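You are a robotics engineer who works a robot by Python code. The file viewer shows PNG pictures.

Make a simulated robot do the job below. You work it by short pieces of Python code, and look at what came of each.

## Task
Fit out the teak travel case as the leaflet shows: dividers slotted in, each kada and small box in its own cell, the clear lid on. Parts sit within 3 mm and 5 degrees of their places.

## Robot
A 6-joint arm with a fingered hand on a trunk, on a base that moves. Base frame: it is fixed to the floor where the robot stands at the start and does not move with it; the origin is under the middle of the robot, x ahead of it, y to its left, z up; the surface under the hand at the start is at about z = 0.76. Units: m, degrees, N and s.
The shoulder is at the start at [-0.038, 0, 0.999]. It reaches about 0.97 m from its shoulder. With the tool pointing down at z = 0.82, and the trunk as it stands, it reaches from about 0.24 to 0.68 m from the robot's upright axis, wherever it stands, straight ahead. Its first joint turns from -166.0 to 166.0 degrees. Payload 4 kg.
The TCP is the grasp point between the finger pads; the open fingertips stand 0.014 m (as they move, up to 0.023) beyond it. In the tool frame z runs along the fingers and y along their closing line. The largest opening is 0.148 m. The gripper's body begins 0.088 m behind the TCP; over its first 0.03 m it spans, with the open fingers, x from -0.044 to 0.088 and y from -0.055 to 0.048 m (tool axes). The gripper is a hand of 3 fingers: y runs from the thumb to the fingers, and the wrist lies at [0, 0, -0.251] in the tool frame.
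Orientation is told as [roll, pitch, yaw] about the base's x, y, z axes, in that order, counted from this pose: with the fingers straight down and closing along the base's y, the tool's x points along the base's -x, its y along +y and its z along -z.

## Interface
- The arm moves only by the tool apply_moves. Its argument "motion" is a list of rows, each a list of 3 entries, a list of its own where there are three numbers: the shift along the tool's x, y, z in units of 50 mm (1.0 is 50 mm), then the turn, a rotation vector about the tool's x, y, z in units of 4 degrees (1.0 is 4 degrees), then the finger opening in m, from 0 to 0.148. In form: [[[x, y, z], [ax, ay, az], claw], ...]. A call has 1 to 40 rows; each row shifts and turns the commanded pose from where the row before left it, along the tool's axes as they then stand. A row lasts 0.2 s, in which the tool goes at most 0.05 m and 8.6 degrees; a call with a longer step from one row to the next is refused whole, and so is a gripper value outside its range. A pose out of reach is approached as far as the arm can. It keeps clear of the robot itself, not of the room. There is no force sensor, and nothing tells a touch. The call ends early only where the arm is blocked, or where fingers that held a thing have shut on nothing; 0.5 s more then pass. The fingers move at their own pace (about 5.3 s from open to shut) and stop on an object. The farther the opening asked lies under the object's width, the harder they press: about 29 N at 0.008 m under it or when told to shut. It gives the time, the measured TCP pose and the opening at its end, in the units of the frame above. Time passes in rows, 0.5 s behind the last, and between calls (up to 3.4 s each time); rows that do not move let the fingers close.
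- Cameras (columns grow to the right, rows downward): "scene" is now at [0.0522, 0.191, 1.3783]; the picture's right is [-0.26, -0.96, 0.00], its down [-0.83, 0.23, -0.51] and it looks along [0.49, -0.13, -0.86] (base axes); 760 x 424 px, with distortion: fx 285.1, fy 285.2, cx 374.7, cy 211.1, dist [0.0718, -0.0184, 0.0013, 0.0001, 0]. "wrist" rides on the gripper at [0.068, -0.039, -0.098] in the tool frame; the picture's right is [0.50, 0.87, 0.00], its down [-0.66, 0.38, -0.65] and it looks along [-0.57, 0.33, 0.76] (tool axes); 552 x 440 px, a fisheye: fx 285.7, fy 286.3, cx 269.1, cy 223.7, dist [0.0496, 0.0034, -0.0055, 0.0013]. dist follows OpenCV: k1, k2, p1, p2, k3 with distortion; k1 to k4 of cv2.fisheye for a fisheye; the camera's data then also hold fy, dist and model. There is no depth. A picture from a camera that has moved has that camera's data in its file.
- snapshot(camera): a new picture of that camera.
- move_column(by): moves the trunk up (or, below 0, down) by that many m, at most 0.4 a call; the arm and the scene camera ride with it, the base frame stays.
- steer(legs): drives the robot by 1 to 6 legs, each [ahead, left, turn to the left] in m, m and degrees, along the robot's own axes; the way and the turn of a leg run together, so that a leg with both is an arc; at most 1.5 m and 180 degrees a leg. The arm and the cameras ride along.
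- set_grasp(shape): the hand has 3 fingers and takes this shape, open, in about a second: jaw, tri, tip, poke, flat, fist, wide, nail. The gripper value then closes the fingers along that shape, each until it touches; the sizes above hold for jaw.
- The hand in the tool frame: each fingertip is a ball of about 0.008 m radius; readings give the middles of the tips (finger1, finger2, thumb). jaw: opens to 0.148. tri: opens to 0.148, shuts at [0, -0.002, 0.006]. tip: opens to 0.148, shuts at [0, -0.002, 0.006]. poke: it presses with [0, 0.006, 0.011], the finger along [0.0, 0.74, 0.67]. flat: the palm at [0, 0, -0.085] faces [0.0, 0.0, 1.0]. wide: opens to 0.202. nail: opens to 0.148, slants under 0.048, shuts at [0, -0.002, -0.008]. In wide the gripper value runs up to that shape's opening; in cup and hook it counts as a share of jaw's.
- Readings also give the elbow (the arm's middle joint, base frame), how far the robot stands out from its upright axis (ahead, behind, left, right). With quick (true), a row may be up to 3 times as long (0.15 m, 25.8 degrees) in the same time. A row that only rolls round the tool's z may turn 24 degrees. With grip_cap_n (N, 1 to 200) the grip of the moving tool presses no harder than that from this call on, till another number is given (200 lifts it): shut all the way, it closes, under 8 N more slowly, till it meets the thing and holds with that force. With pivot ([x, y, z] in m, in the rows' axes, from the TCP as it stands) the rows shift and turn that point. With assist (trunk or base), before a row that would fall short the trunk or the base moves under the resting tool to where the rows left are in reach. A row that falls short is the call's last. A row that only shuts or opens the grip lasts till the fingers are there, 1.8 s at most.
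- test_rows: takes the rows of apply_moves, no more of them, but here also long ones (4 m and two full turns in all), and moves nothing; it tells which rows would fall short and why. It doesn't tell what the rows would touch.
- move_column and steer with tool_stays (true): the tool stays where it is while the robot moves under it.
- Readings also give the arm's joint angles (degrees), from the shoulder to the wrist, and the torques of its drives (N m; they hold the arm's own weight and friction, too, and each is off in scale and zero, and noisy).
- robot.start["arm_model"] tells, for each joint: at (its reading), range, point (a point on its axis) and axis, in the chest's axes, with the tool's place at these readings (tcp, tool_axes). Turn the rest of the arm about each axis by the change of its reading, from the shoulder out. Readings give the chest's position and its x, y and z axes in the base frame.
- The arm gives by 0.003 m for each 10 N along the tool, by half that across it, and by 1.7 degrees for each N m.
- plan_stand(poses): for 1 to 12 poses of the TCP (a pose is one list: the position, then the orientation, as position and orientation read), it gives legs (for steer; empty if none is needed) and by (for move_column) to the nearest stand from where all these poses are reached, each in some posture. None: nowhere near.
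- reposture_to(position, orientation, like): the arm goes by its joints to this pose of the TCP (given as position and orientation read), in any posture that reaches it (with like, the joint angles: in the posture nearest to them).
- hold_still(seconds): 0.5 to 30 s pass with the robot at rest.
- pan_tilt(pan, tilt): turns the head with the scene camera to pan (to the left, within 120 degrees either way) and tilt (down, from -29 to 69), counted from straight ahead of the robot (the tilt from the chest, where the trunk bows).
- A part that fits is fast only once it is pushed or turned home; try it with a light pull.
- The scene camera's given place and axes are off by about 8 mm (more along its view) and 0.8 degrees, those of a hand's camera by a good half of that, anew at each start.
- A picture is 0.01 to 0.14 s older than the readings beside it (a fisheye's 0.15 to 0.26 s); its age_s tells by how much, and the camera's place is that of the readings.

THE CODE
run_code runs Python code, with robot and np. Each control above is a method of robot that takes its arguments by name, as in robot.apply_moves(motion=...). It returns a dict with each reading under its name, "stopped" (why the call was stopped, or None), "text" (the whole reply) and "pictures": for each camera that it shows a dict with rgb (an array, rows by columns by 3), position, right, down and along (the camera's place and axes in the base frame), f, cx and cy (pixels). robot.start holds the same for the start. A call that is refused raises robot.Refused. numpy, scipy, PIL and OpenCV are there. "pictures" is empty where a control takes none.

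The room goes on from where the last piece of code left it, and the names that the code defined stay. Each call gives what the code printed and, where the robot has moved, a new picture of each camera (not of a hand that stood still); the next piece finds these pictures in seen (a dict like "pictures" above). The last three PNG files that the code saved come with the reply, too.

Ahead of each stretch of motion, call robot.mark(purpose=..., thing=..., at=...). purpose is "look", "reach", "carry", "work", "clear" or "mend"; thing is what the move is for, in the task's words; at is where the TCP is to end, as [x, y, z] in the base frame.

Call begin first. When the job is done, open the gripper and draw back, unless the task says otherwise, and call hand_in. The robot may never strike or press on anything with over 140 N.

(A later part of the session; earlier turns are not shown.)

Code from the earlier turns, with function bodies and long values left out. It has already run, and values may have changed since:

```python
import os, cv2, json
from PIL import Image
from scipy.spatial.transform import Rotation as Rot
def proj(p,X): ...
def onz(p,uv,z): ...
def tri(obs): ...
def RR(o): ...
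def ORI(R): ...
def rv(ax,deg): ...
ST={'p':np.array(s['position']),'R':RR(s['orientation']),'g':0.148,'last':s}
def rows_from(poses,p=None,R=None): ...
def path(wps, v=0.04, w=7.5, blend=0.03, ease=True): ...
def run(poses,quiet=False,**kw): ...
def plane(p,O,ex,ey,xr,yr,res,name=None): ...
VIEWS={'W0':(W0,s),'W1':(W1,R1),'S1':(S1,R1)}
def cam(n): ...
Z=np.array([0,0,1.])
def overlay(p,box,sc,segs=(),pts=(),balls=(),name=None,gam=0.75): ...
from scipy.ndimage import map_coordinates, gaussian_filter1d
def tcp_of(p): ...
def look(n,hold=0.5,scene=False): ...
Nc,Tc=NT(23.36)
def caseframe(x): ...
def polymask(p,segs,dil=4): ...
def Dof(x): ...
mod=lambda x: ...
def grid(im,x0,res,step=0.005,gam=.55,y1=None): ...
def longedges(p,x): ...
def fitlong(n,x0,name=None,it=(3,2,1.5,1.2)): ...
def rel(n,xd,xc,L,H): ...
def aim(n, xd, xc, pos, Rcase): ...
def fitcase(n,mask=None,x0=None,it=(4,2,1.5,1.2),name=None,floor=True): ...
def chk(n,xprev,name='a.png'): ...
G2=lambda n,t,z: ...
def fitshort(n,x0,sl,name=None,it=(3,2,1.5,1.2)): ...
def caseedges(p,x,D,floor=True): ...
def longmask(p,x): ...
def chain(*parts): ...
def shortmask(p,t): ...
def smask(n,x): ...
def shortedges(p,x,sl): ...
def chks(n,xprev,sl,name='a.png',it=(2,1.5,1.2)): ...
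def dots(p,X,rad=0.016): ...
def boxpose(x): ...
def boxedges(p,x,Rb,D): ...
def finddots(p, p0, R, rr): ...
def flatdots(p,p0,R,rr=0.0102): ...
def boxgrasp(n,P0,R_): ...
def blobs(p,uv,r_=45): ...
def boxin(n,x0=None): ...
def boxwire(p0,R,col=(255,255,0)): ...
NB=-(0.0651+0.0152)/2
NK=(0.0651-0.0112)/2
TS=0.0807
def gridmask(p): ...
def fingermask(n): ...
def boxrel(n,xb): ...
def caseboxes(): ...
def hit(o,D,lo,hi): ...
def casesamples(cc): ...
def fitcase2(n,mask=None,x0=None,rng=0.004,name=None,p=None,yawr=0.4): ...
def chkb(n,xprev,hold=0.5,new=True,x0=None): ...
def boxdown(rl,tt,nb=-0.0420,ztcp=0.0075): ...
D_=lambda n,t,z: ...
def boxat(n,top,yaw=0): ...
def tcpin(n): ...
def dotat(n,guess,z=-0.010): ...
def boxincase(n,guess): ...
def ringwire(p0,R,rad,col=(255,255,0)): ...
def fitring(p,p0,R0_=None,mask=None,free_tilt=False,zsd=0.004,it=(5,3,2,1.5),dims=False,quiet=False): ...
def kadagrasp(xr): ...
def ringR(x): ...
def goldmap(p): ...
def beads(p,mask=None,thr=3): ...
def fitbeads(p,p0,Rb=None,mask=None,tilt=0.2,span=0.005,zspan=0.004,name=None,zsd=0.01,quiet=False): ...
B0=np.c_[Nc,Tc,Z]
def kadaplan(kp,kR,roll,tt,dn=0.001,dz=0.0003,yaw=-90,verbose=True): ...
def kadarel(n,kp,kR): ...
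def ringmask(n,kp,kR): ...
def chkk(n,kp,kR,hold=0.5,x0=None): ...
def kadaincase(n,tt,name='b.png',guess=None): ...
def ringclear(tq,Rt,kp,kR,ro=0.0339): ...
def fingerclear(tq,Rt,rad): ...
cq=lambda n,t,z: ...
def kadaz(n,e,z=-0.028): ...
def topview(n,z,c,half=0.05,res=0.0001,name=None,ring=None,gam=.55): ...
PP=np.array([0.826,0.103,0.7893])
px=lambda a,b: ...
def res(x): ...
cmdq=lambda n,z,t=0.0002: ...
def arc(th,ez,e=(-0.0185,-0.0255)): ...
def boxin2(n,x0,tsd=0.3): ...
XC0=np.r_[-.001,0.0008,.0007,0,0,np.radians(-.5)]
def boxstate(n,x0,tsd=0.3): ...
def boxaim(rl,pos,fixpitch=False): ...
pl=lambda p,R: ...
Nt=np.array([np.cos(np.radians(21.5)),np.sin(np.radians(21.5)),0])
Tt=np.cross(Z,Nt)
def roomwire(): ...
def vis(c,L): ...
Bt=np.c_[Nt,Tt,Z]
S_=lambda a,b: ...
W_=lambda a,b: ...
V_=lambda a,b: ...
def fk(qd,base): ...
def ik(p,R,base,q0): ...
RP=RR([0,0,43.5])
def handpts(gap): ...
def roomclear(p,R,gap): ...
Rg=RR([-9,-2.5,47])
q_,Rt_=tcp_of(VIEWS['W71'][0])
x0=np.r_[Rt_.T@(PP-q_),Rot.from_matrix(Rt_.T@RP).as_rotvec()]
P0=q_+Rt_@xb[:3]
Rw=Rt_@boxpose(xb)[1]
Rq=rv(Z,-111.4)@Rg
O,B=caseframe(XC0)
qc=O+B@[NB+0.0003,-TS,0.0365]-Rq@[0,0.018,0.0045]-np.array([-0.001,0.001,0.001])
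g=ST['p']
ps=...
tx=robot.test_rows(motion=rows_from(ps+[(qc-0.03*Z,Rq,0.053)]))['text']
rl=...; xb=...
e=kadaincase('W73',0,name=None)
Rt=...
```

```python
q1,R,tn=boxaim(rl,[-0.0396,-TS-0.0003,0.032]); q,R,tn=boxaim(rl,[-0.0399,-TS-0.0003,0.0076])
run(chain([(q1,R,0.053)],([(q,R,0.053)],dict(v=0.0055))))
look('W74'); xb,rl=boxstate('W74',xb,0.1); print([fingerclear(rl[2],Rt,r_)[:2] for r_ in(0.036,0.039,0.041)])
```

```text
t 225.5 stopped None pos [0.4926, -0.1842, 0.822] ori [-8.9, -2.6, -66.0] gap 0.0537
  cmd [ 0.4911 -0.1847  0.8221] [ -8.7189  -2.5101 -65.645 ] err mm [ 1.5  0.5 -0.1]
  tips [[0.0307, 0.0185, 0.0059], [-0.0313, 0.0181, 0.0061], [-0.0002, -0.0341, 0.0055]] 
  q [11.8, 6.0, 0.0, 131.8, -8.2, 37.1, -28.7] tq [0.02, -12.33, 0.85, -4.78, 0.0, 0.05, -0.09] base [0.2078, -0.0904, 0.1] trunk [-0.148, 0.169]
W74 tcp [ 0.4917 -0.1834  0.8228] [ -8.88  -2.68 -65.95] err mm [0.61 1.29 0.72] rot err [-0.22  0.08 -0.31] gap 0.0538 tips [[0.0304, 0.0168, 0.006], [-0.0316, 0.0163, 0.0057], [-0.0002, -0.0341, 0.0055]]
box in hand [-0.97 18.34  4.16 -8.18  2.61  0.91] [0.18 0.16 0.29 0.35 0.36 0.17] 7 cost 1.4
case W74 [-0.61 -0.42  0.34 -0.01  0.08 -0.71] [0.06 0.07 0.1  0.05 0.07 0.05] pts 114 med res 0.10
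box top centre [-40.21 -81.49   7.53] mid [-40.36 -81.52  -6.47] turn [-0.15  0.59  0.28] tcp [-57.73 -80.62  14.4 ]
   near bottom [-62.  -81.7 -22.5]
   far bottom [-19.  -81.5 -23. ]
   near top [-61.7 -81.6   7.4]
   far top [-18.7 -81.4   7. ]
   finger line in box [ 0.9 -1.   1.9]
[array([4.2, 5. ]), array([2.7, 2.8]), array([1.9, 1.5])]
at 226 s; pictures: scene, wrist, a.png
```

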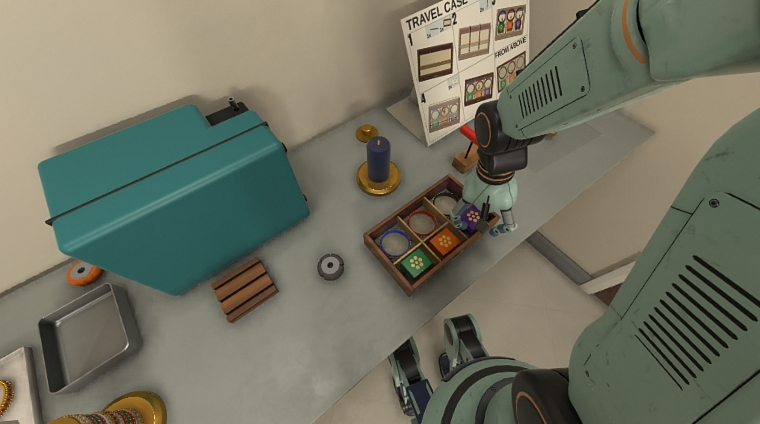

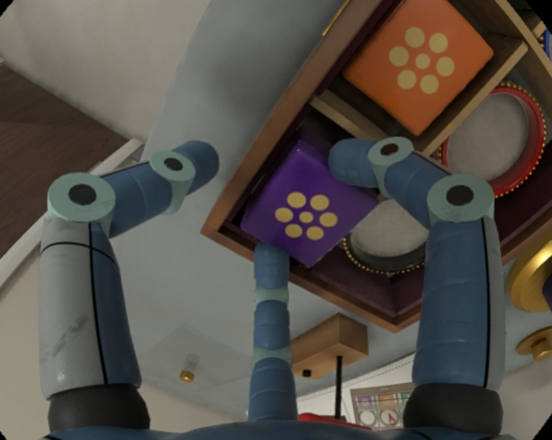

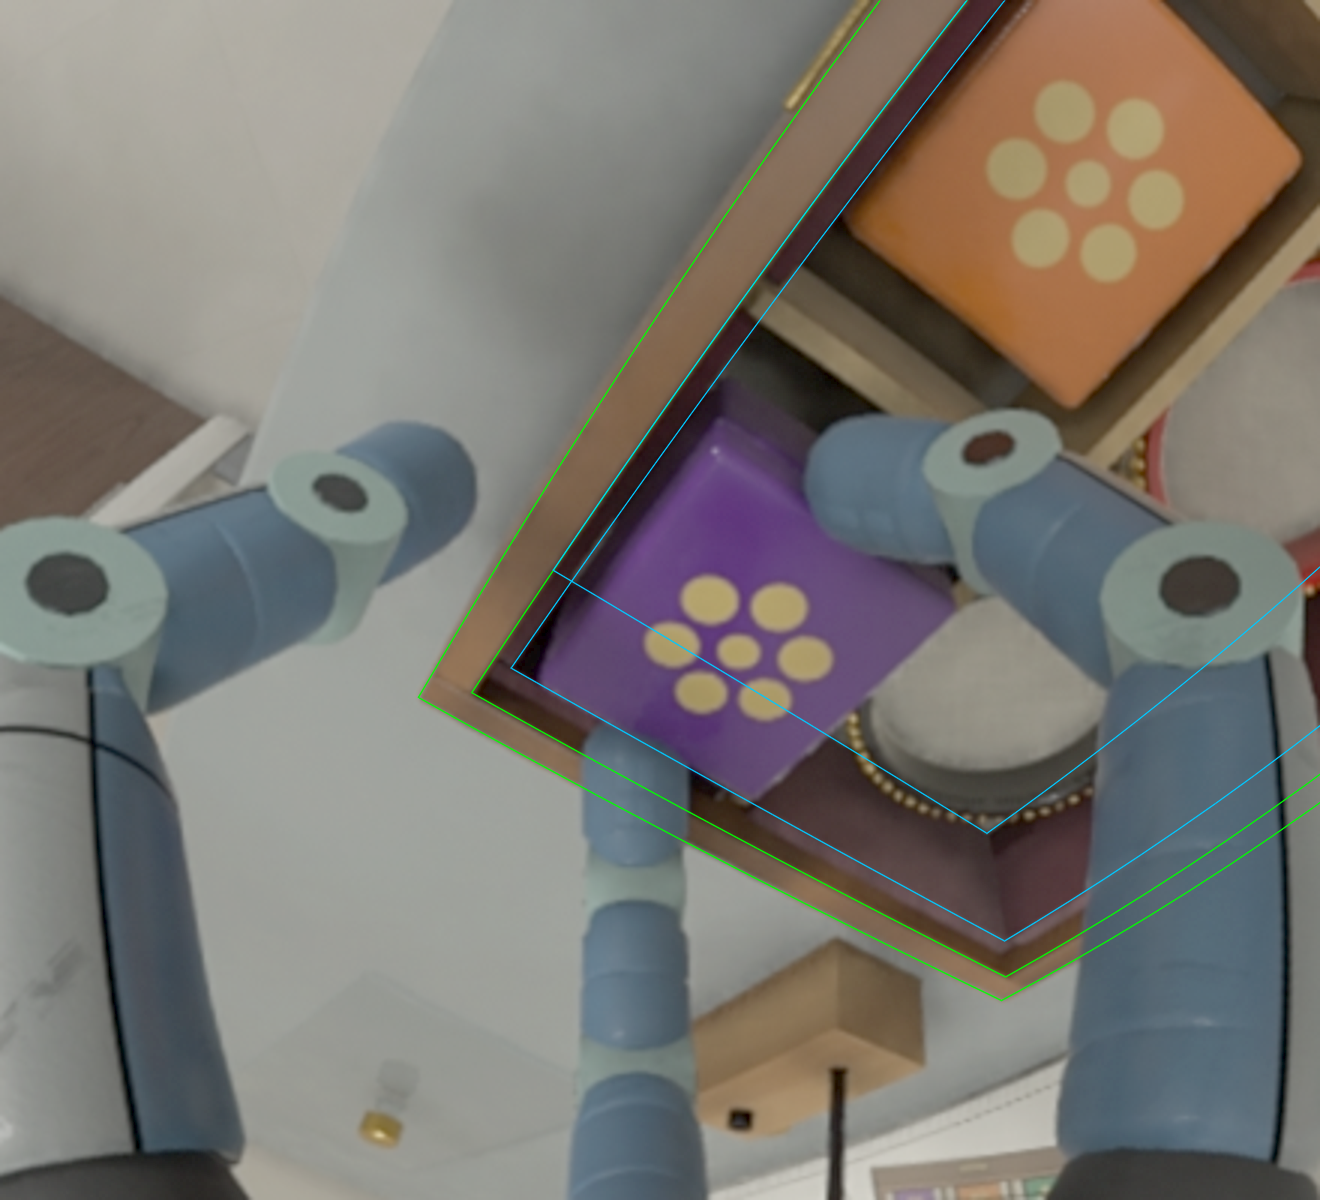

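```python
p0=ST['p']; R=ST['R']
qa=p0-0.0010*Nc+0.0002*Tc; qb=p0-0.0019*Nc+0.0004*Tc+0.0003*Z
run([(qa,R,0.053),(qb,R,0.069),(qb,R,0.069)])
look('W75',1.0); xb2,rl2=boxstate('W75',xb+[0,0.004,0.016,0,0,0])
```

```text
t 227.5 stopped None pos [0.4888, -0.1853, 0.8237] ori [-8.8, -2.6, -66.0] gap 0.0664
  cmd [ 0.4892 -0.1851  0.8224] [ -8.7189  -2.5101 -65.645 ] err mm [-0.4 -0.2  1.3]
  tips [[0.032, 0.0206, 0.0056], [-0.0329, 0.0216, 0.0055], [-0.0003, -0.0416, 0.0058]] 
  q [12.1, 5.7, 0.0, 132.0, -8.2, 37.1, -29.0] tq [-0.06, -11.42, 0.84, -4.66, 0.0, 0.07, -0.13] base [0.2078, -0.0904, 0.1] trunk [-0.148, 0.169]
W75 tcp [ 0.4898 -0.1848  0.8235] [ -8.73  -2.62 -65.94] err mm [0.63 0.28 1.12] rot err [-0.11 -0.04 -0.3 ] gap 0.0656 tips [[0.0327, 0.0202, 0.0065], [-0.0332, 0.0197, 0.0053], [-0.0003, -0.0416, 0.0058]]
box in hand [-0.63 20.91  4.16 -8.69  1.78  1.77] [0.19 0.17 0.3  0.35 0.35 0.18] 7 cost 1.1
case W75 [-0.6  -0.69  0.49  0.04 -0.01 -0.71] [0.06 0.07 0.1  0.05 0.07 0.05] pts 112 med res 0.10
box top centre [-39.95 -81.37   7.86] mid [-39.95 -81.62  -6.14] turn [-1.03 -0.01 -0.5 ] tcp [-60.   -80.89  15.11]
   near bottom [-61.4 -81.7 -22.4]
   far bottom [-18.5 -82.1 -22.4]
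   near top [-61.5 -81.2   7.6]
   far top [-18.5 -81.6   7.6]
   finger line in box [ 0.5 -3.6  1.5]
at 229 s; pictures: scene, wrist, a.png
```

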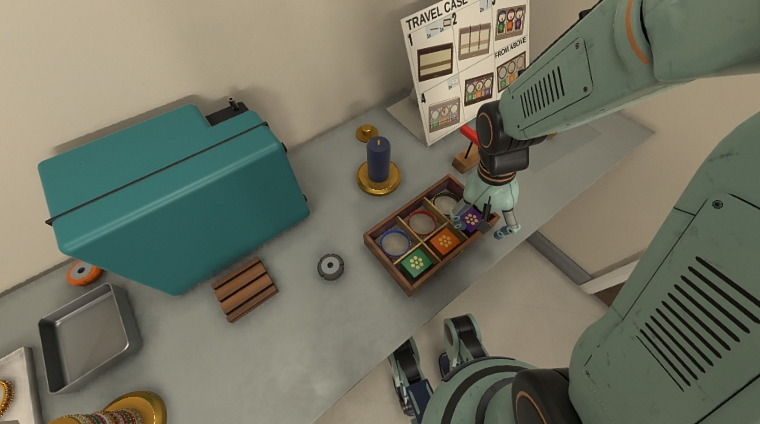

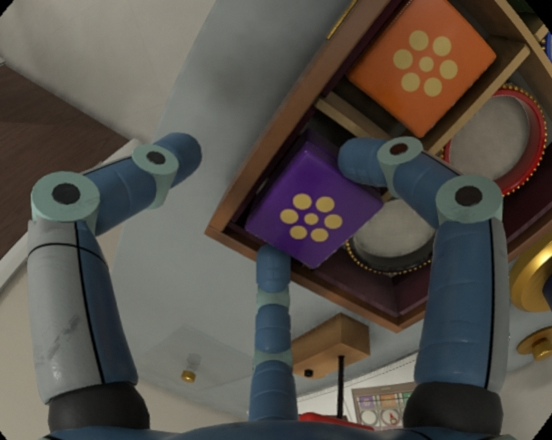

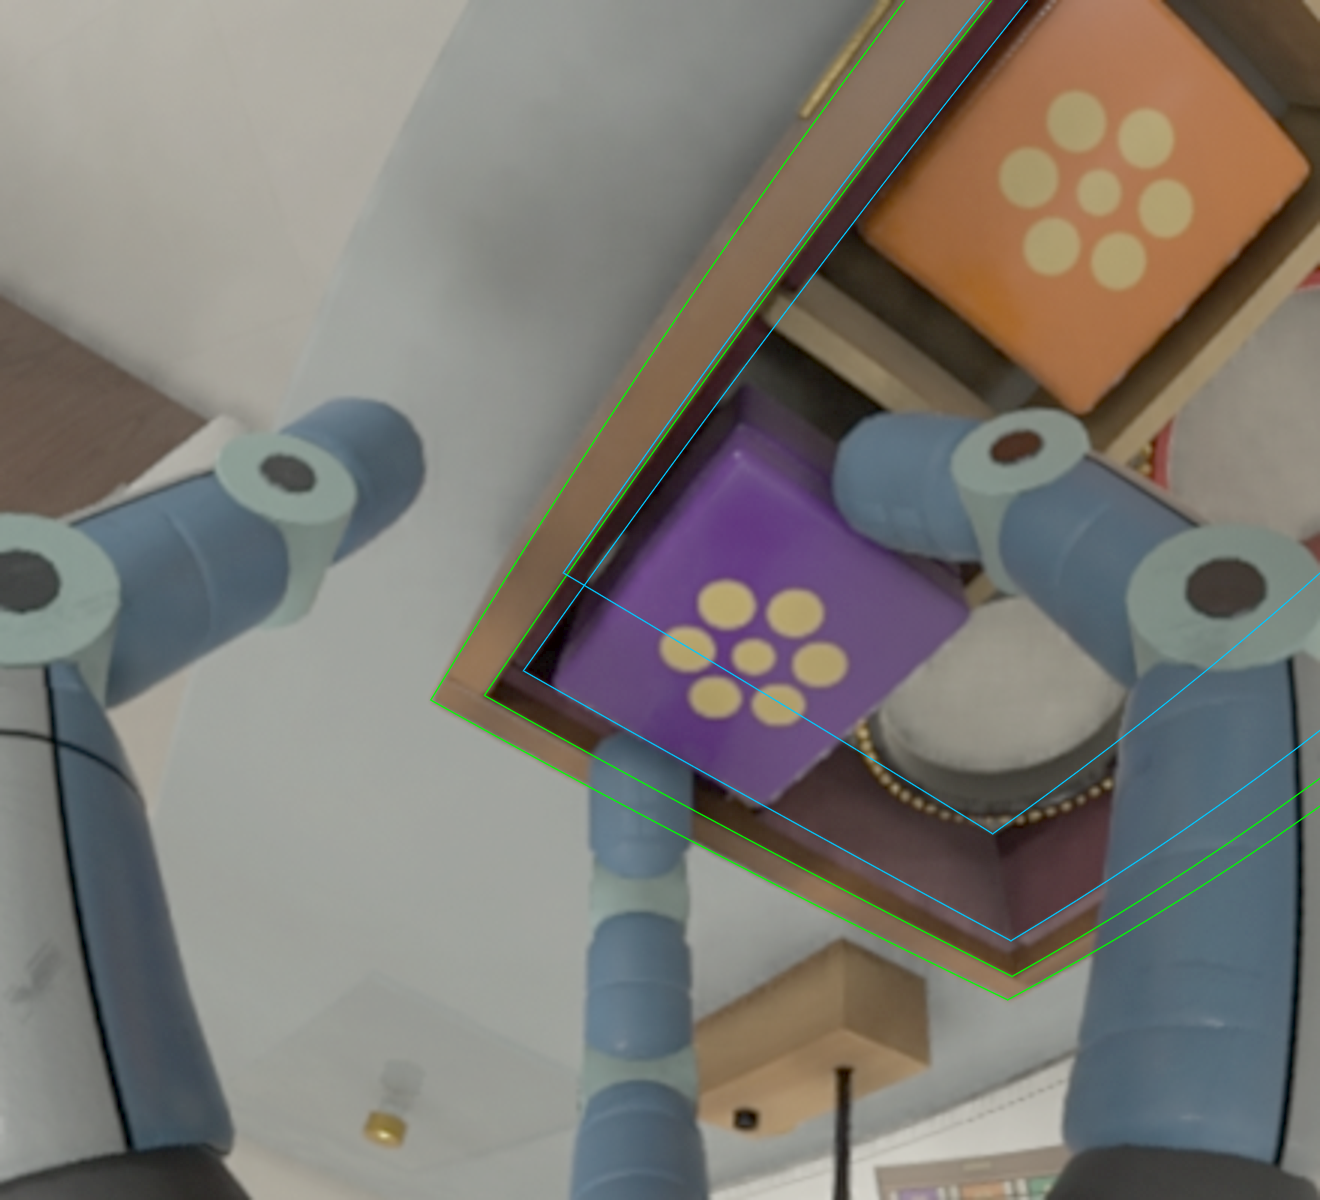

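```python
run([(ST['p'],R,0.074)])
look('W76',0.6); xb2,rl2=boxstate('W76',xb+[0,0.004,0.016,0,0,0])
```

```text
t 229.4 stopped None pos [0.4887, -0.1851, 0.824] ori [-8.8, -2.6, -66.0] gap 0.073
  cmd [ 0.4892 -0.1851  0.8224] [ -8.7189  -2.5101 -65.645 ] err mm [-0.5  0.   1.6]
  tips [[0.0386, 0.0222, 0.0056], [-0.0369, 0.0215, 0.0059], [0.0001, -0.0449, 0.0049]] 
  q [12.0, 5.6, 0.0, 132.1, -8.2, 37.1, -29.0] tq [0.08, -11.93, 0.88, -4.7, -0.05, -0.09, -0.1] base [0.2078, -0.0904, 0.1] trunk [-0.148, 0.169]
W76 tcp [ 0.4896 -0.1843  0.824 ] [ -8.69  -2.68 -65.91] err mm [0.36 0.75 1.6 ] rot err [-0.14 -0.09 -0.26] gap 0.073 tips [[0.0386, 0.0222, 0.0056], [-0.038, 0.0223, 0.0062], [0.0001, -0.0449, 0.0049]]
box in hand [-1.15 23.36 22.91 -8.59  2.67  0.84] [0.2  0.19 0.38 0.45 0.43 0.19] 7 cost 1.1
case W76 [-0.73 -0.37  0.61  0.03 -0.02 -0.61] [0.05 0.06 0.09 0.05 0.06 0.04] pts 130 med res 0.10
box top centre [-40.39 -82.5  -10.65] mid [-40.42 -82.53 -24.65] turn [-0.11  0.09  0.3 ] tcp [-60.07 -80.58  15.45]
   near bottom [-61.9 -82.7 -40.9]
   far bottom [-18.9 -82.4 -41. ]
   near top [-61.9 -82.6 -10.9]
   far top [-18.9 -82.4 -11. ]
   finger line in box [  1.9  -3.2 -17.3]
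at 230 s; pictures: scene, wrist, a.png
```

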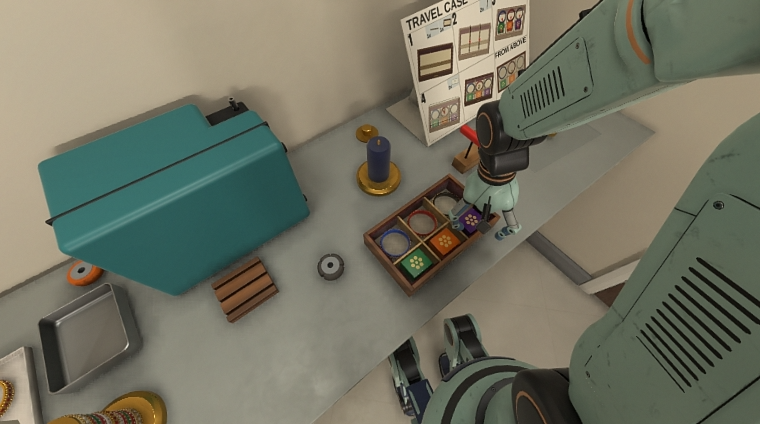

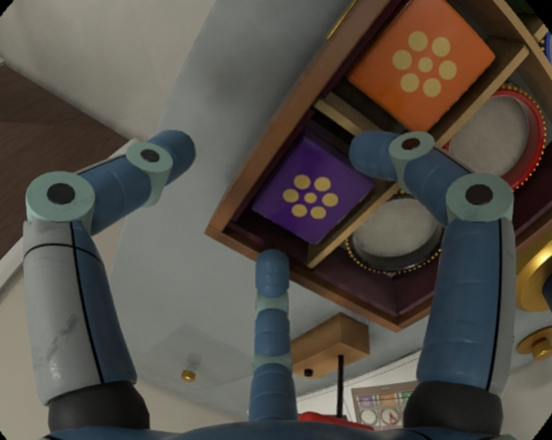

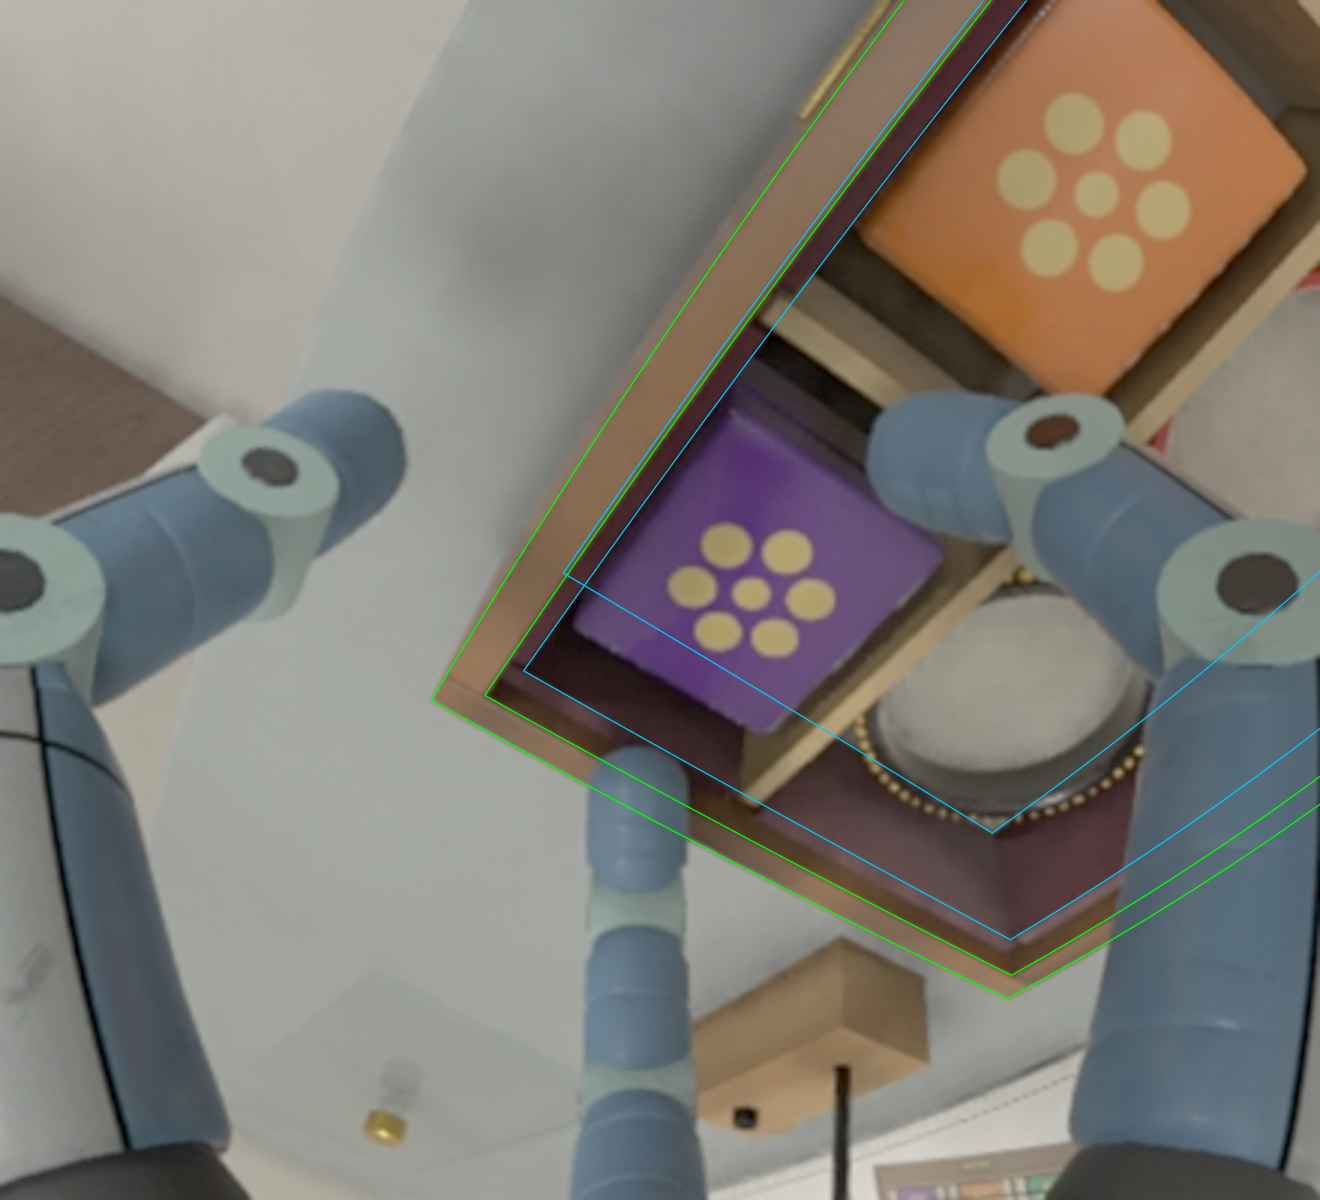

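```python
boxincase('W76',(-0.0405,-0.082,-0.010)); boxincase('W76',(-0.0408,-0.0005,-0.010)); e=kadaincase('W76',-TS,name=None); print((kadaz('W76',e)-[NK,-TS,0])*1000)
LC=np.array([0.709,-0.515,0.762])+0.006*Tt-0.001*Nt
def zoomat(n,X,half,N=500,gam=.7):
    c=cam(n); d=X-c['position']; d/=np.linalg.norm(d); ex=np.cross(d,Z); ex/=np.linalg.norm(ex); ey=np.cross(ex,d)
    im=plane(c,X,ex,ey,(-half,half),(-half,half),2*half/N)[:N,:N].astype(float); m=np.median(im); return np.clip((im-m)*2.2*130/m+170,0,255).astype(np.uint8)
Image.fromarray(np.vstack([np.hstack([zoomat(n,LC+[0,0,.015],0.03) for n in row]) for row in(('W52','W53','W1'),('W73','W76','S70'))])).save('a.png')
ims=[]
for n in('W52','W1','W73','S48'):
    im=plane(cam(n),LC,-Tt,Nt,(-.15,.15),(-.1,.1),0.0004).astype(float)[:500,:750]; g_=im.mean(2); hp=g_-cv2.medianBlur(g_.astype(np.uint8),61); ims.append(np.clip(128+hp*14,0,255).astype(np.uint8))
Image.fromarray(np.vstack([np.hstack(ims[:2]),np.hstack(ims[2:])])).save('b.png')
```

```text
W76 box at [-40.62 -82.14 -10.  ] by scale [-40.41 -82.48 -10.61] yaw 0.35 dots 7
W76 box at [-40.93  -0.35 -10.  ] by scale [-40.72  -0.28 -10.6 ] yaw -0.49 dots 7
beads [ 571.15 -150.56  780.03] [-0.4  -0.89] sd [0.39 0.12 0.46] [0.32 0.3 ] n 25 score 21.5
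kada at [ 28.22 -80.98 -28.52] off [ 1.27 -0.28]
[  0.8572  -0.0406 -28.    ]
at 230 s; pictures: a.png, b.png
```

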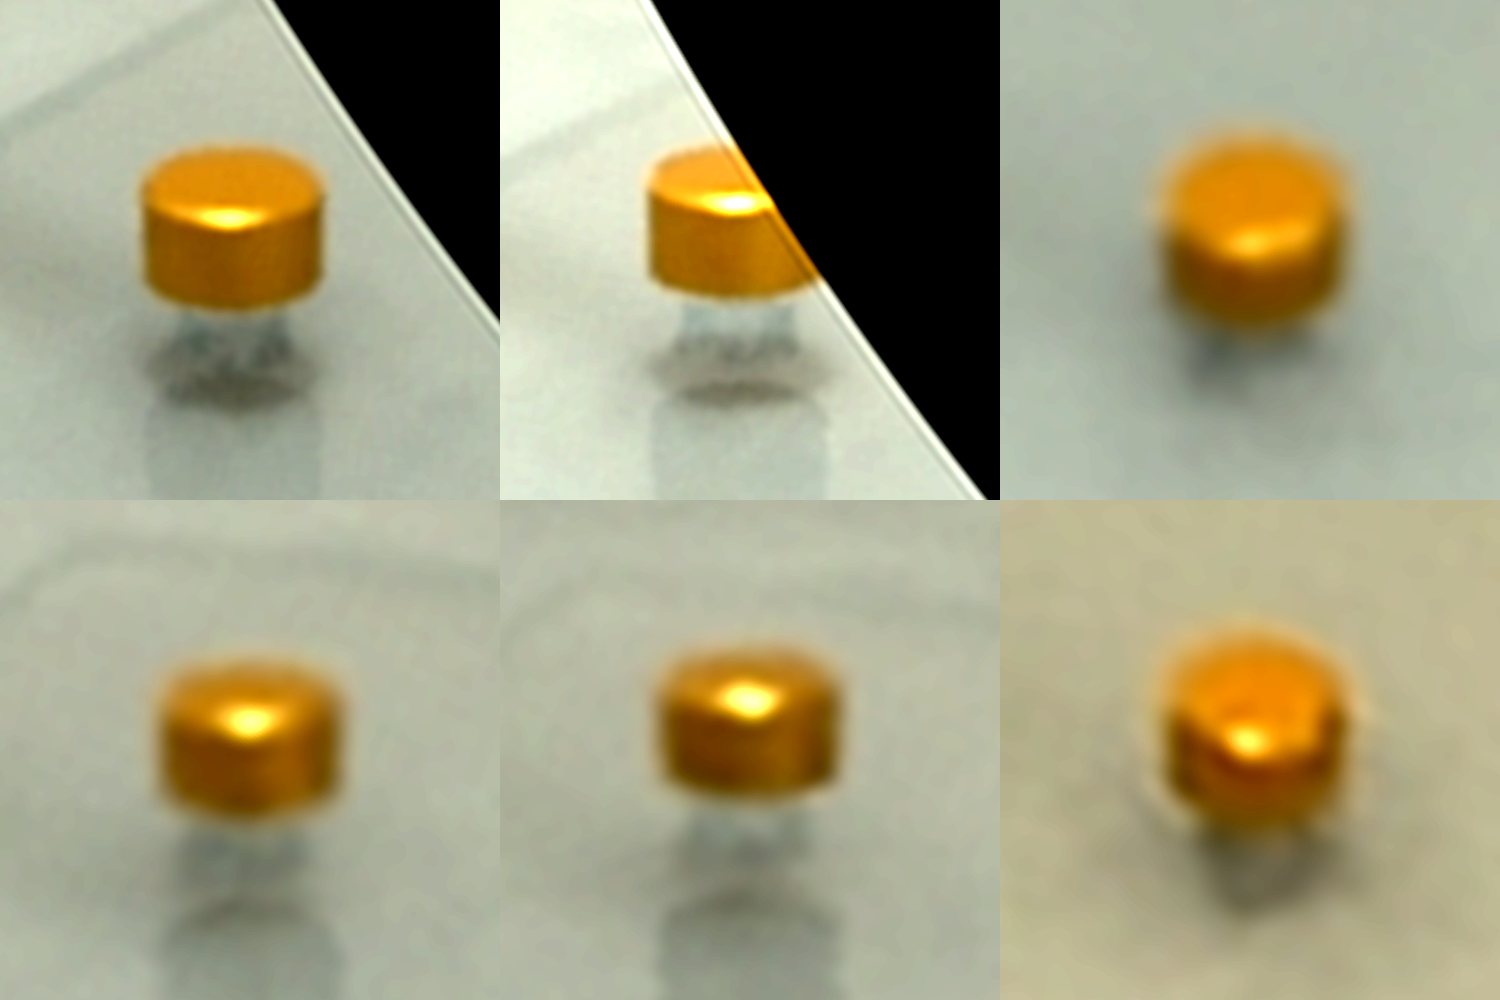

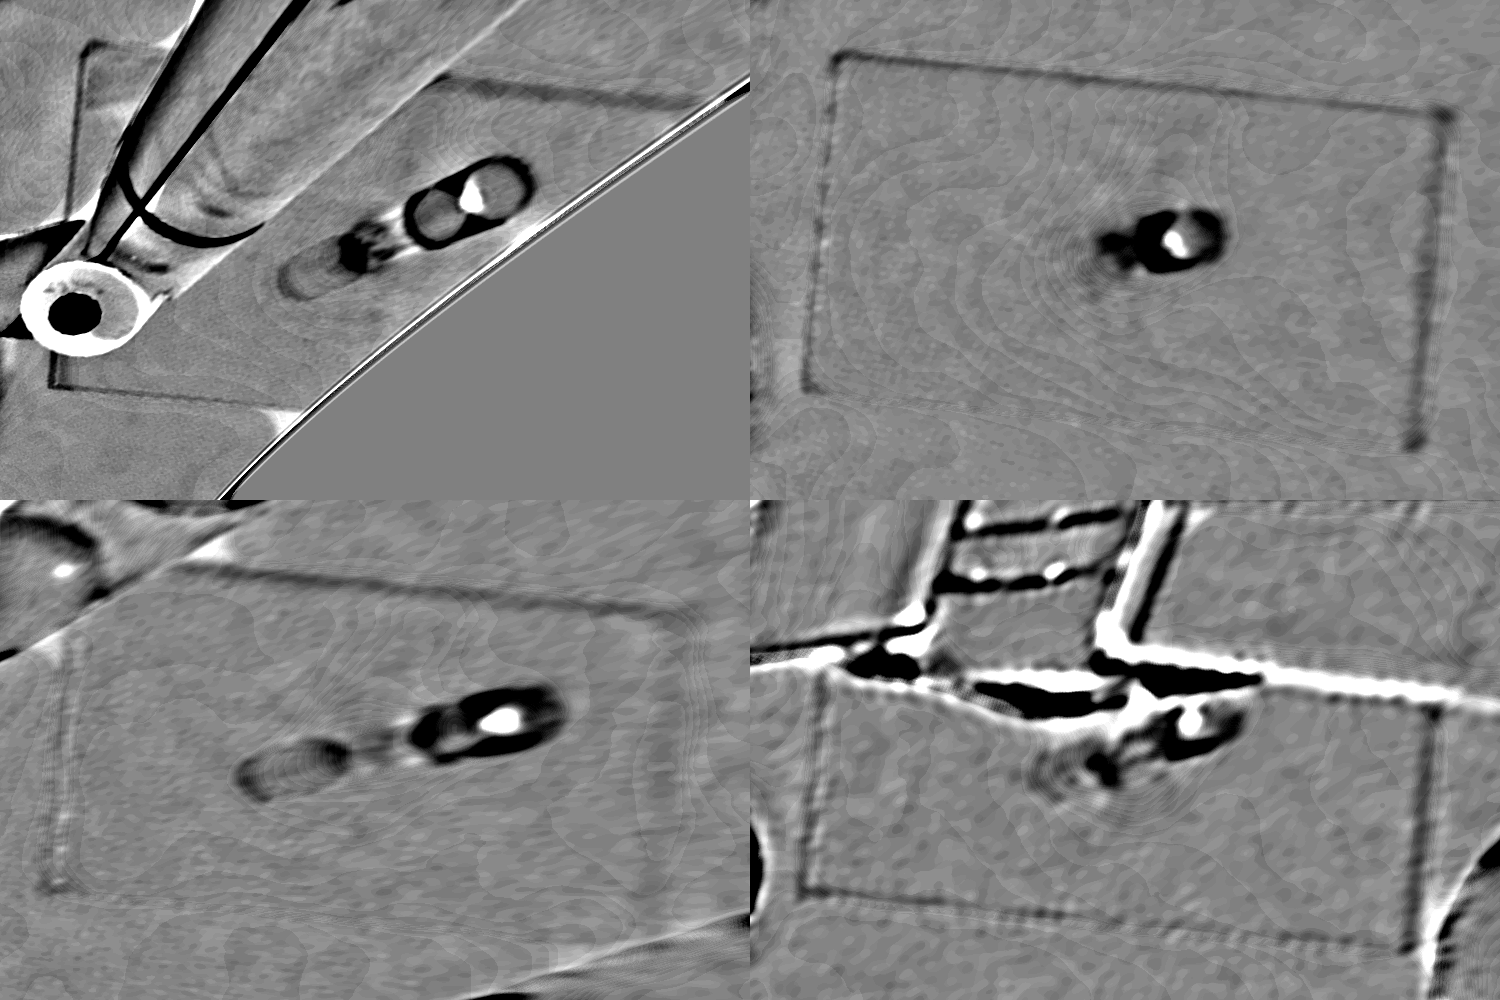

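```python
def knobmask(c,uv,r_=22):
    a=c['rgb'].astype(float); m=((a[...,0]-a[...,2])/(a.sum(2)+10)>0.17).astype(np.uint8); k,lab,st,ce=cv2.connectedComponentsWithStats(cv2.morphologyEx(m,cv2.MORPH_CLOSE,np.ones((3,3),np.uint8))); i=1+np.linalg.norm(ce[1:]-uv,axis=1).argmin(); return ce[i],lab==i
obs=[(cam(n),knobmask(cam(n),proj(cam(n),LC+[0,0,.017])[0])[0]) for n in('W52','W1','W73','W76','W60','S70','S48','W2')]
KM,e=tri(obs); print(KM,np.round(e,4))
def lidlines(n,O,ex,ey,half=(0.1218,0.0675),rng=0.006,c=None,mask=None,name=None):
    # darkest straight line near each of the four sides; returns offset (at the middle) and slope for each side
    c=cam(n) if c is None else c; g_=c['rgb'].astype(float).mean(2); out=[]; ims=[]
    for d,al,h,L in((ex,ey,half[0],half[1]),(ey,-ex,half[1],half[0]),(-ex,-ey,half[0],half[1]),(-ey,ex,half[1],half[0])):
        sv=np.arange(-L+.004,L-.004,.001); ov=np.arange(-rng-.003,rng+.003,.0001); uv=proj(c,(O+(h+ov[:,None,None])*d+sv[None,:,None]*al).reshape(-1,3)); I=map_coordinates(g_,[uv[:,1],uv[:,0]],order=3,mode='nearest').reshape(len(ov),-1)
        ok=((uv>2)&(uv<np.array(g_.shape[::-1])-3)).all(1)
        if mask is not None: ok&=map_coordinates(mask.astype(float),[uv[:,1],uv[:,0]],order=0)==0
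        ok=ok.reshape(I.shape).all(0); Hs=gaussian_filter1d(I,8,axis=0,order=2)*ok; best=(-9,0,0)
        for sl in np.radians(np.arange(-1.5,1.51,.03)):
            v=map_coordinates(Hs,[np.arange(30,len(ov)-30)[:,None]+sl*sv/.0001,np.broadcast_to(np.arange(len(sv)),(len(ov)-60,len(sv)))],order=1).sum(1)/max(1,ok.sum())
            if v.max()>best[0]: best=(v.max(),ov[30+v.argmax()],sl)
        out.append((round((h+best[1])*1000,2),round(-np.degrees(best[2]),2),round(best[0]*100,2),int(ok.sum())))
    return np.array(out)
hd=lambda a:(np.array([np.sin(np.radians(a)),-np.cos(np.radians(a)),0]),np.array([np.cos(np.radians(a)),np.sin(np.radians(a)),0]))
for n in('S70','S71','W1'): print(n,lidlines(n,np.r_[KM[:2],0.7615],*hd(16.2)))
Rl0=RR([0,0,-13.8]); qh=np.r_[KM[:2]-[0.0005,0.0005],0.812]
ps=path([(ST['p']+[-0.001,0,0.04],RR([-6,-2,-61]),0.070),(Bt@[0.385,-0.49,0.885],RR([0,0,-42]),0.05),(qh+[-0.012,0.012,0.035],Rl0,0.042),(qh,Rl0,0.042)],v=0.04,w=7.5,blend=0.03)
tx=robot.test_rows(motion=rows_from(ps+[(qh-0.03*Z,Rl0,0.042)]))['text']; print(tx,len(ps))
def handleclear(p,R,gap):
    A=np.linspace([0.6439,-0.2596,0.866],[0.7135,-0.2279,0.8669],10); return min(np.linalg.norm(A-(p+R@X),axis=1).min()-r_-0.011 for X,r_ in handpts(gap))*1000
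print(np.round([handleclear(*k) for k in ps]))
if tx.startswith('every') and min(handleclear(*k) for k in ps)>20 and np.linalg.norm(KM-LC-[0,0,.017])<0.005:
    robot.mark(purpose='reach',thing='clear lid',at=[float(KM[0]),float(KM[1]),0.785])
    run(ps); c=look('W77',0.6,scene=True)
```

```text
[ 0.7058 -0.5095  0.7797] [0.002  0.0007 0.0013 0.0005 0.0014 0.0009 0.0006 0.0008]
S70 [[122.8   -0.39   0.66 127.  ]
 [ 67.4   -0.27   1.27 236.  ]
 [122.1   -0.33   1.   127.  ]
 [ 67.8   -0.     0.84 236.  ]]
S71 [[122.7   -0.09   0.67 127.  ]
 [ 67.4   -0.18   0.9  236.  ]
 [123.    -1.5    0.2  127.  ]
 [ 67.9   -0.06   0.75 236.  ]]
W1 [[122.9   -0.     0.27 127.  ]
 [ 67.2   -0.36   1.07 236.  ]
 [122.1   -0.3    1.06 127.  ]
 [ 67.6   -0.09   0.56 236.  ]]
every row is in reach
fingertips at the last pose, as now bent (base frame): [[0.672, -0.48, 0.778], [0.746, -0.499, 0.778], [0.693, -0.554, 0.779]] 14
[ 84.  86.  72.  66.  70.  76.  85.  91. 101. 119. 144. 172. 184. 189.]
t 233.3 stopped None pos [0.7054, -0.5109, 0.814] ori [-0.1, -0.1, -14.1] gap 0.0429
  cmd [ 0.7053 -0.51    0.812 ] [  0.    0.  -13.8] err mm [ 0.1 -0.9  2. ]
  tips [[0.025, 0.0142, 0.0061], [-0.025, 0.0153, 0.0058], [0.0005, -0.0289, 0.0057]] 
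  q [39.5, 51.1, 0.0, 51.2, 7.6, 68.9, -117.7] tq [2.6, -26.07, 0.81, -7.24, 0.11, -0.08, -0.11] base [0.2078, -0.0904, 0.1] trunk [-0.148, 0.169]
W77 tcp [ 0.7041 -0.5101  0.8138] [ -0.26  -0.12 -14.04] err mm [-1.23 -0.04  1.77] rot err [-0.28 -0.06 -0.24] gap 0.0429 tips [[0.025, 0.0142, 0.0061], [-0.025, 0.0153, 0.0058], [0.0005, -0.0289, 0.0057]]
at 234 s; pictures: scene, wrist
```

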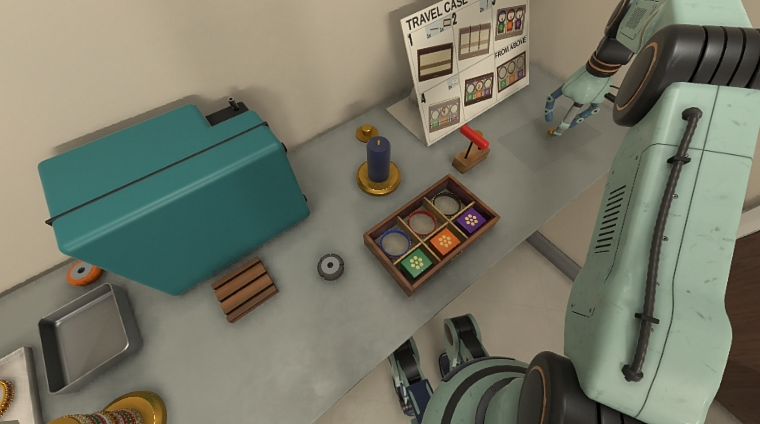

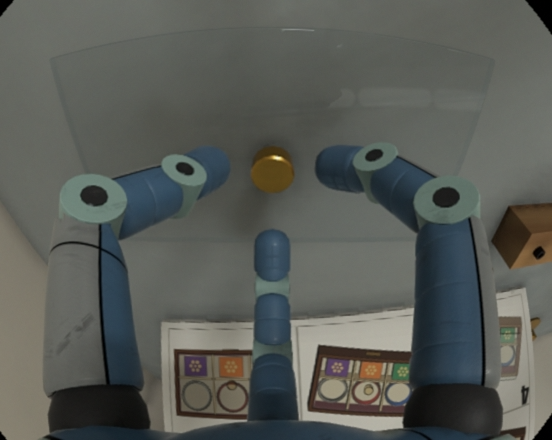

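```python
c=cam('W77'); q_,Rt_=tcp_of(VIEWS['W77'][0])
for z in(0.760,0.7615,0.763): print(z,lidlines('W77',np.r_[KM[:2],z],*hd(16.0),mask=fingermask('W77')).tolist())
uvk=knobmask(c,np.array([272,170]))[0]; K0=onz(c,uvk,0.7797)[0]; print(K0)
overlay(c,(240,135,305,205),12,ringwire(K0+[0,0,.0055],np.eye(3),.011)+ringwire(K0-[0,0,.0055],np.eye(3),.011),name='a.png')
im=plane(c,np.r_[KM[:2],0.7615],*hd(16.0),(-.14,.14),(-.085,.085),0.0002).astype(float); g_=im.mean(2); hp=g_-cv2.medianBlur(g_.astype(np.uint8),91); Image.fromarray(np.clip(128+hp*12,0,255).astype(np.uint8)).save('b.png')
s=cam('S77'); xs=fitcase2('S77',x0=XC0,p=s); O,B=caseframe(xs)
im=plane(s,O-0.010*Z,-B[:,1],B[:,0],(-.14,.14),(-.085,.085),0.0002); im=(255*(im/255.)**.7).astype(np.uint8)
for t in(TS,0,-TS): cv2.drawMarker(im,(int(700-t/.0002),int(425-NB/.0002)),(0,0,255),cv2.MARKER_CROSS,30,1)
Image.fromarray(im).save('c.png')
```

```text
0.76 [[124.8, 0.18, 1.9, 74.0], [72.1, 0.39, 1.08, 72.0], [124.7, -0.48, 1.9, 72.0], [67.2, 0.12, 2.57, 236.0]]
0.7615 [[123.5, 0.21, 1.92, 73.0], [70.6, 0.3, 1.1, 78.0], [123.4, -0.51, 1.88, 72.0], [67.3, 0.15, 2.54, 236.0]]
0.763 [[122.2, 0.24, 1.94, 72.0], [69.1, 0.27, 1.14, 82.0], [122.2, -0.39, 1.9, 71.0], [67.3, 0.12, 2.52, 236.0]]
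[ 0.7071 -0.5091  0.7797]
case S77 [-2.75  1.44  2.62 -0.11 -0.08 -0.5 ] [0.26 0.4  0.89 0.16 0.16 0.09] pts 480 med res 0.21
at 234 s; pictures: a.png, b.png, c.png
```

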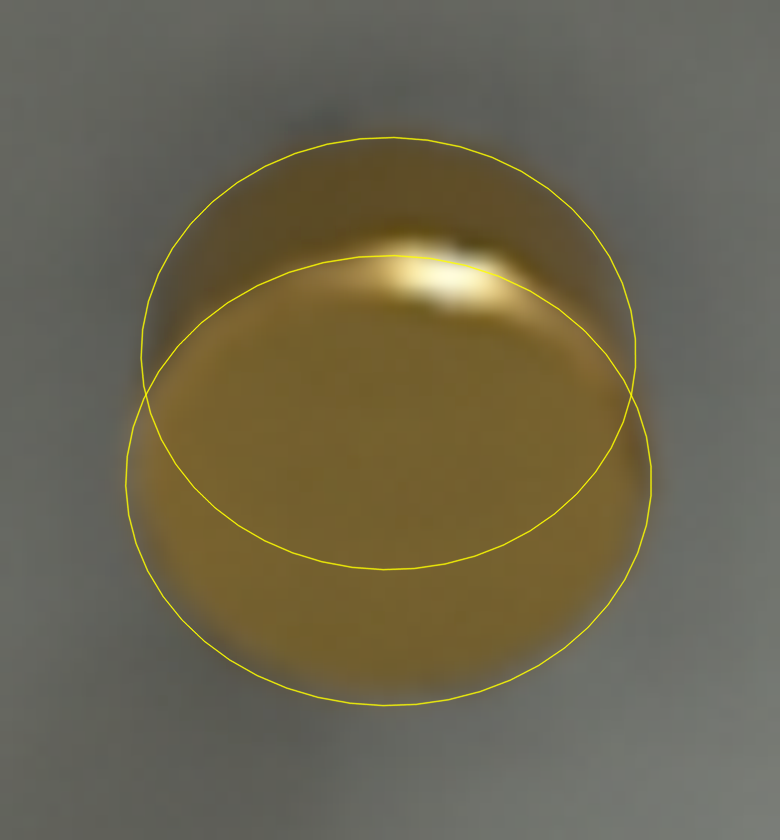

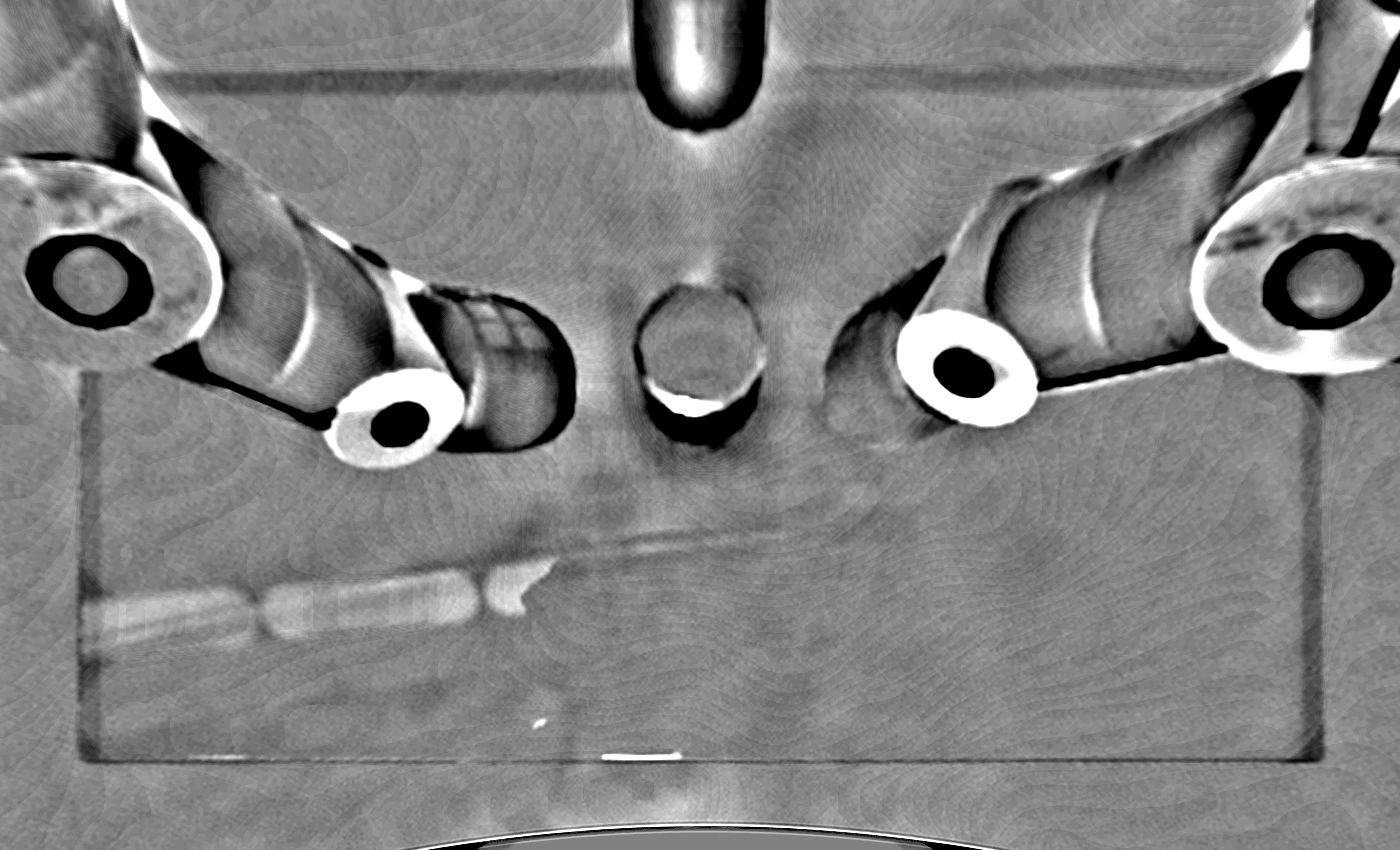

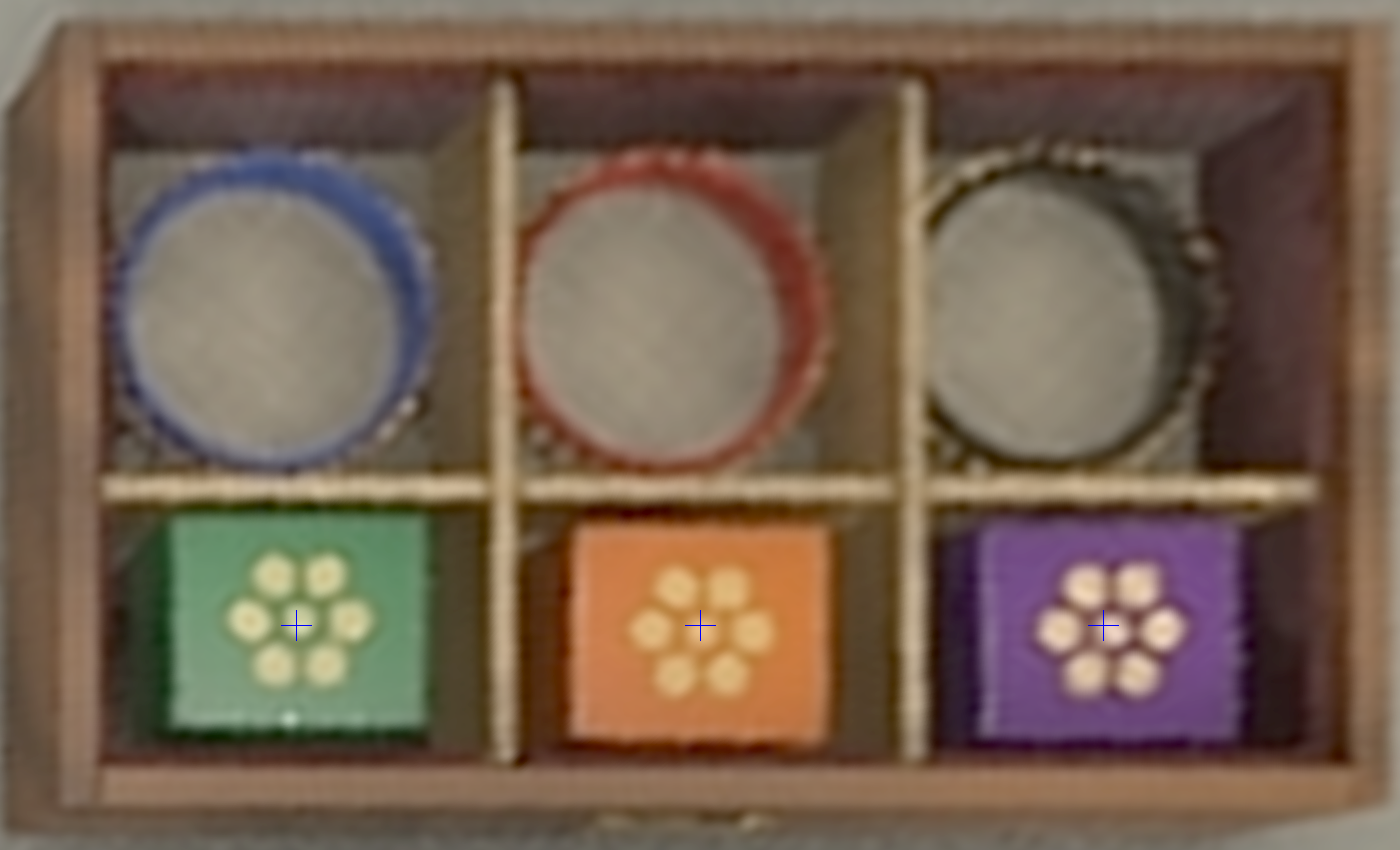

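```python
K1=np.array([0.7068,-0.5092,0.7800])
g=ST['p']+(K1+[0,0,0.0057])-q_; print(g-ST['p'])
run(chain(([(g,Rl0,0.038)],dict(v=0.010)),[(g,Rl0,0.038),(g,Rl0,0.016)]),grip_cap_n=30)
c=look('W78',0.6); q_,Rt_=tcp_of(VIEWS['W78'][0])
for z in(0.7615,0.763): print(z,lidlines('W78',np.r_[q_[:2],z],*hd(ORI(Rt_)[2]+30),mask=fingermask('W78')).tolist())
```

```text
[ 0.0027  0.0009 -0.0281]
t 237.4 stopped None pos [0.7059, -0.5102, 0.7863] ori [-0.2, -0.2, -14.1] gap 0.0251
  cmd [ 0.708  -0.5092  0.7839] [  0.    0.  -13.8] err mm [-2.1 -1.   2.4]
  tips [[0.0127, 0.0075, 0.0045], [-0.0128, 0.0071, 0.003], [0.0002, -0.0167, 0.0041]] 
  q [39.1, 53.2, 0.0, 51.6, 7.7, 66.4, -117.5] tq [2.81, -27.04, 0.98, -8.14, 0.0, -0.03, -0.03] base [0.2078, -0.0904, 0.1] trunk [-0.148, 0.169]
W78 tcp [ 0.7061 -0.5106  0.7871] [ -0.22  -0.16 -14.08] err mm [-1.93 -1.4   3.22] rot err [-0.25 -0.11 -0.28] gap 0.0251 tips [[0.0127, 0.0075, 0.0045], [-0.0128, 0.0071, 0.003], [0.0002, -0.0167, 0.0041]]
0.7615 [[126.8, -0.9, 1.87, 76.0], [72.6, -0.45, 0.99, 82.0], [125.2, -0.93, 1.96, 76.0], [66.8, -1.5, 2.12, 220.0]]
0.763 [[125.3, -0.99, 1.85, 76.0], [70.8, -0.51, 0.98, 87.0], [123.6, -0.96, 1.95, 77.0], [66.9, -1.5, 2.15, 217.0]]
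at 238 s; pictures: scene, wrist
```

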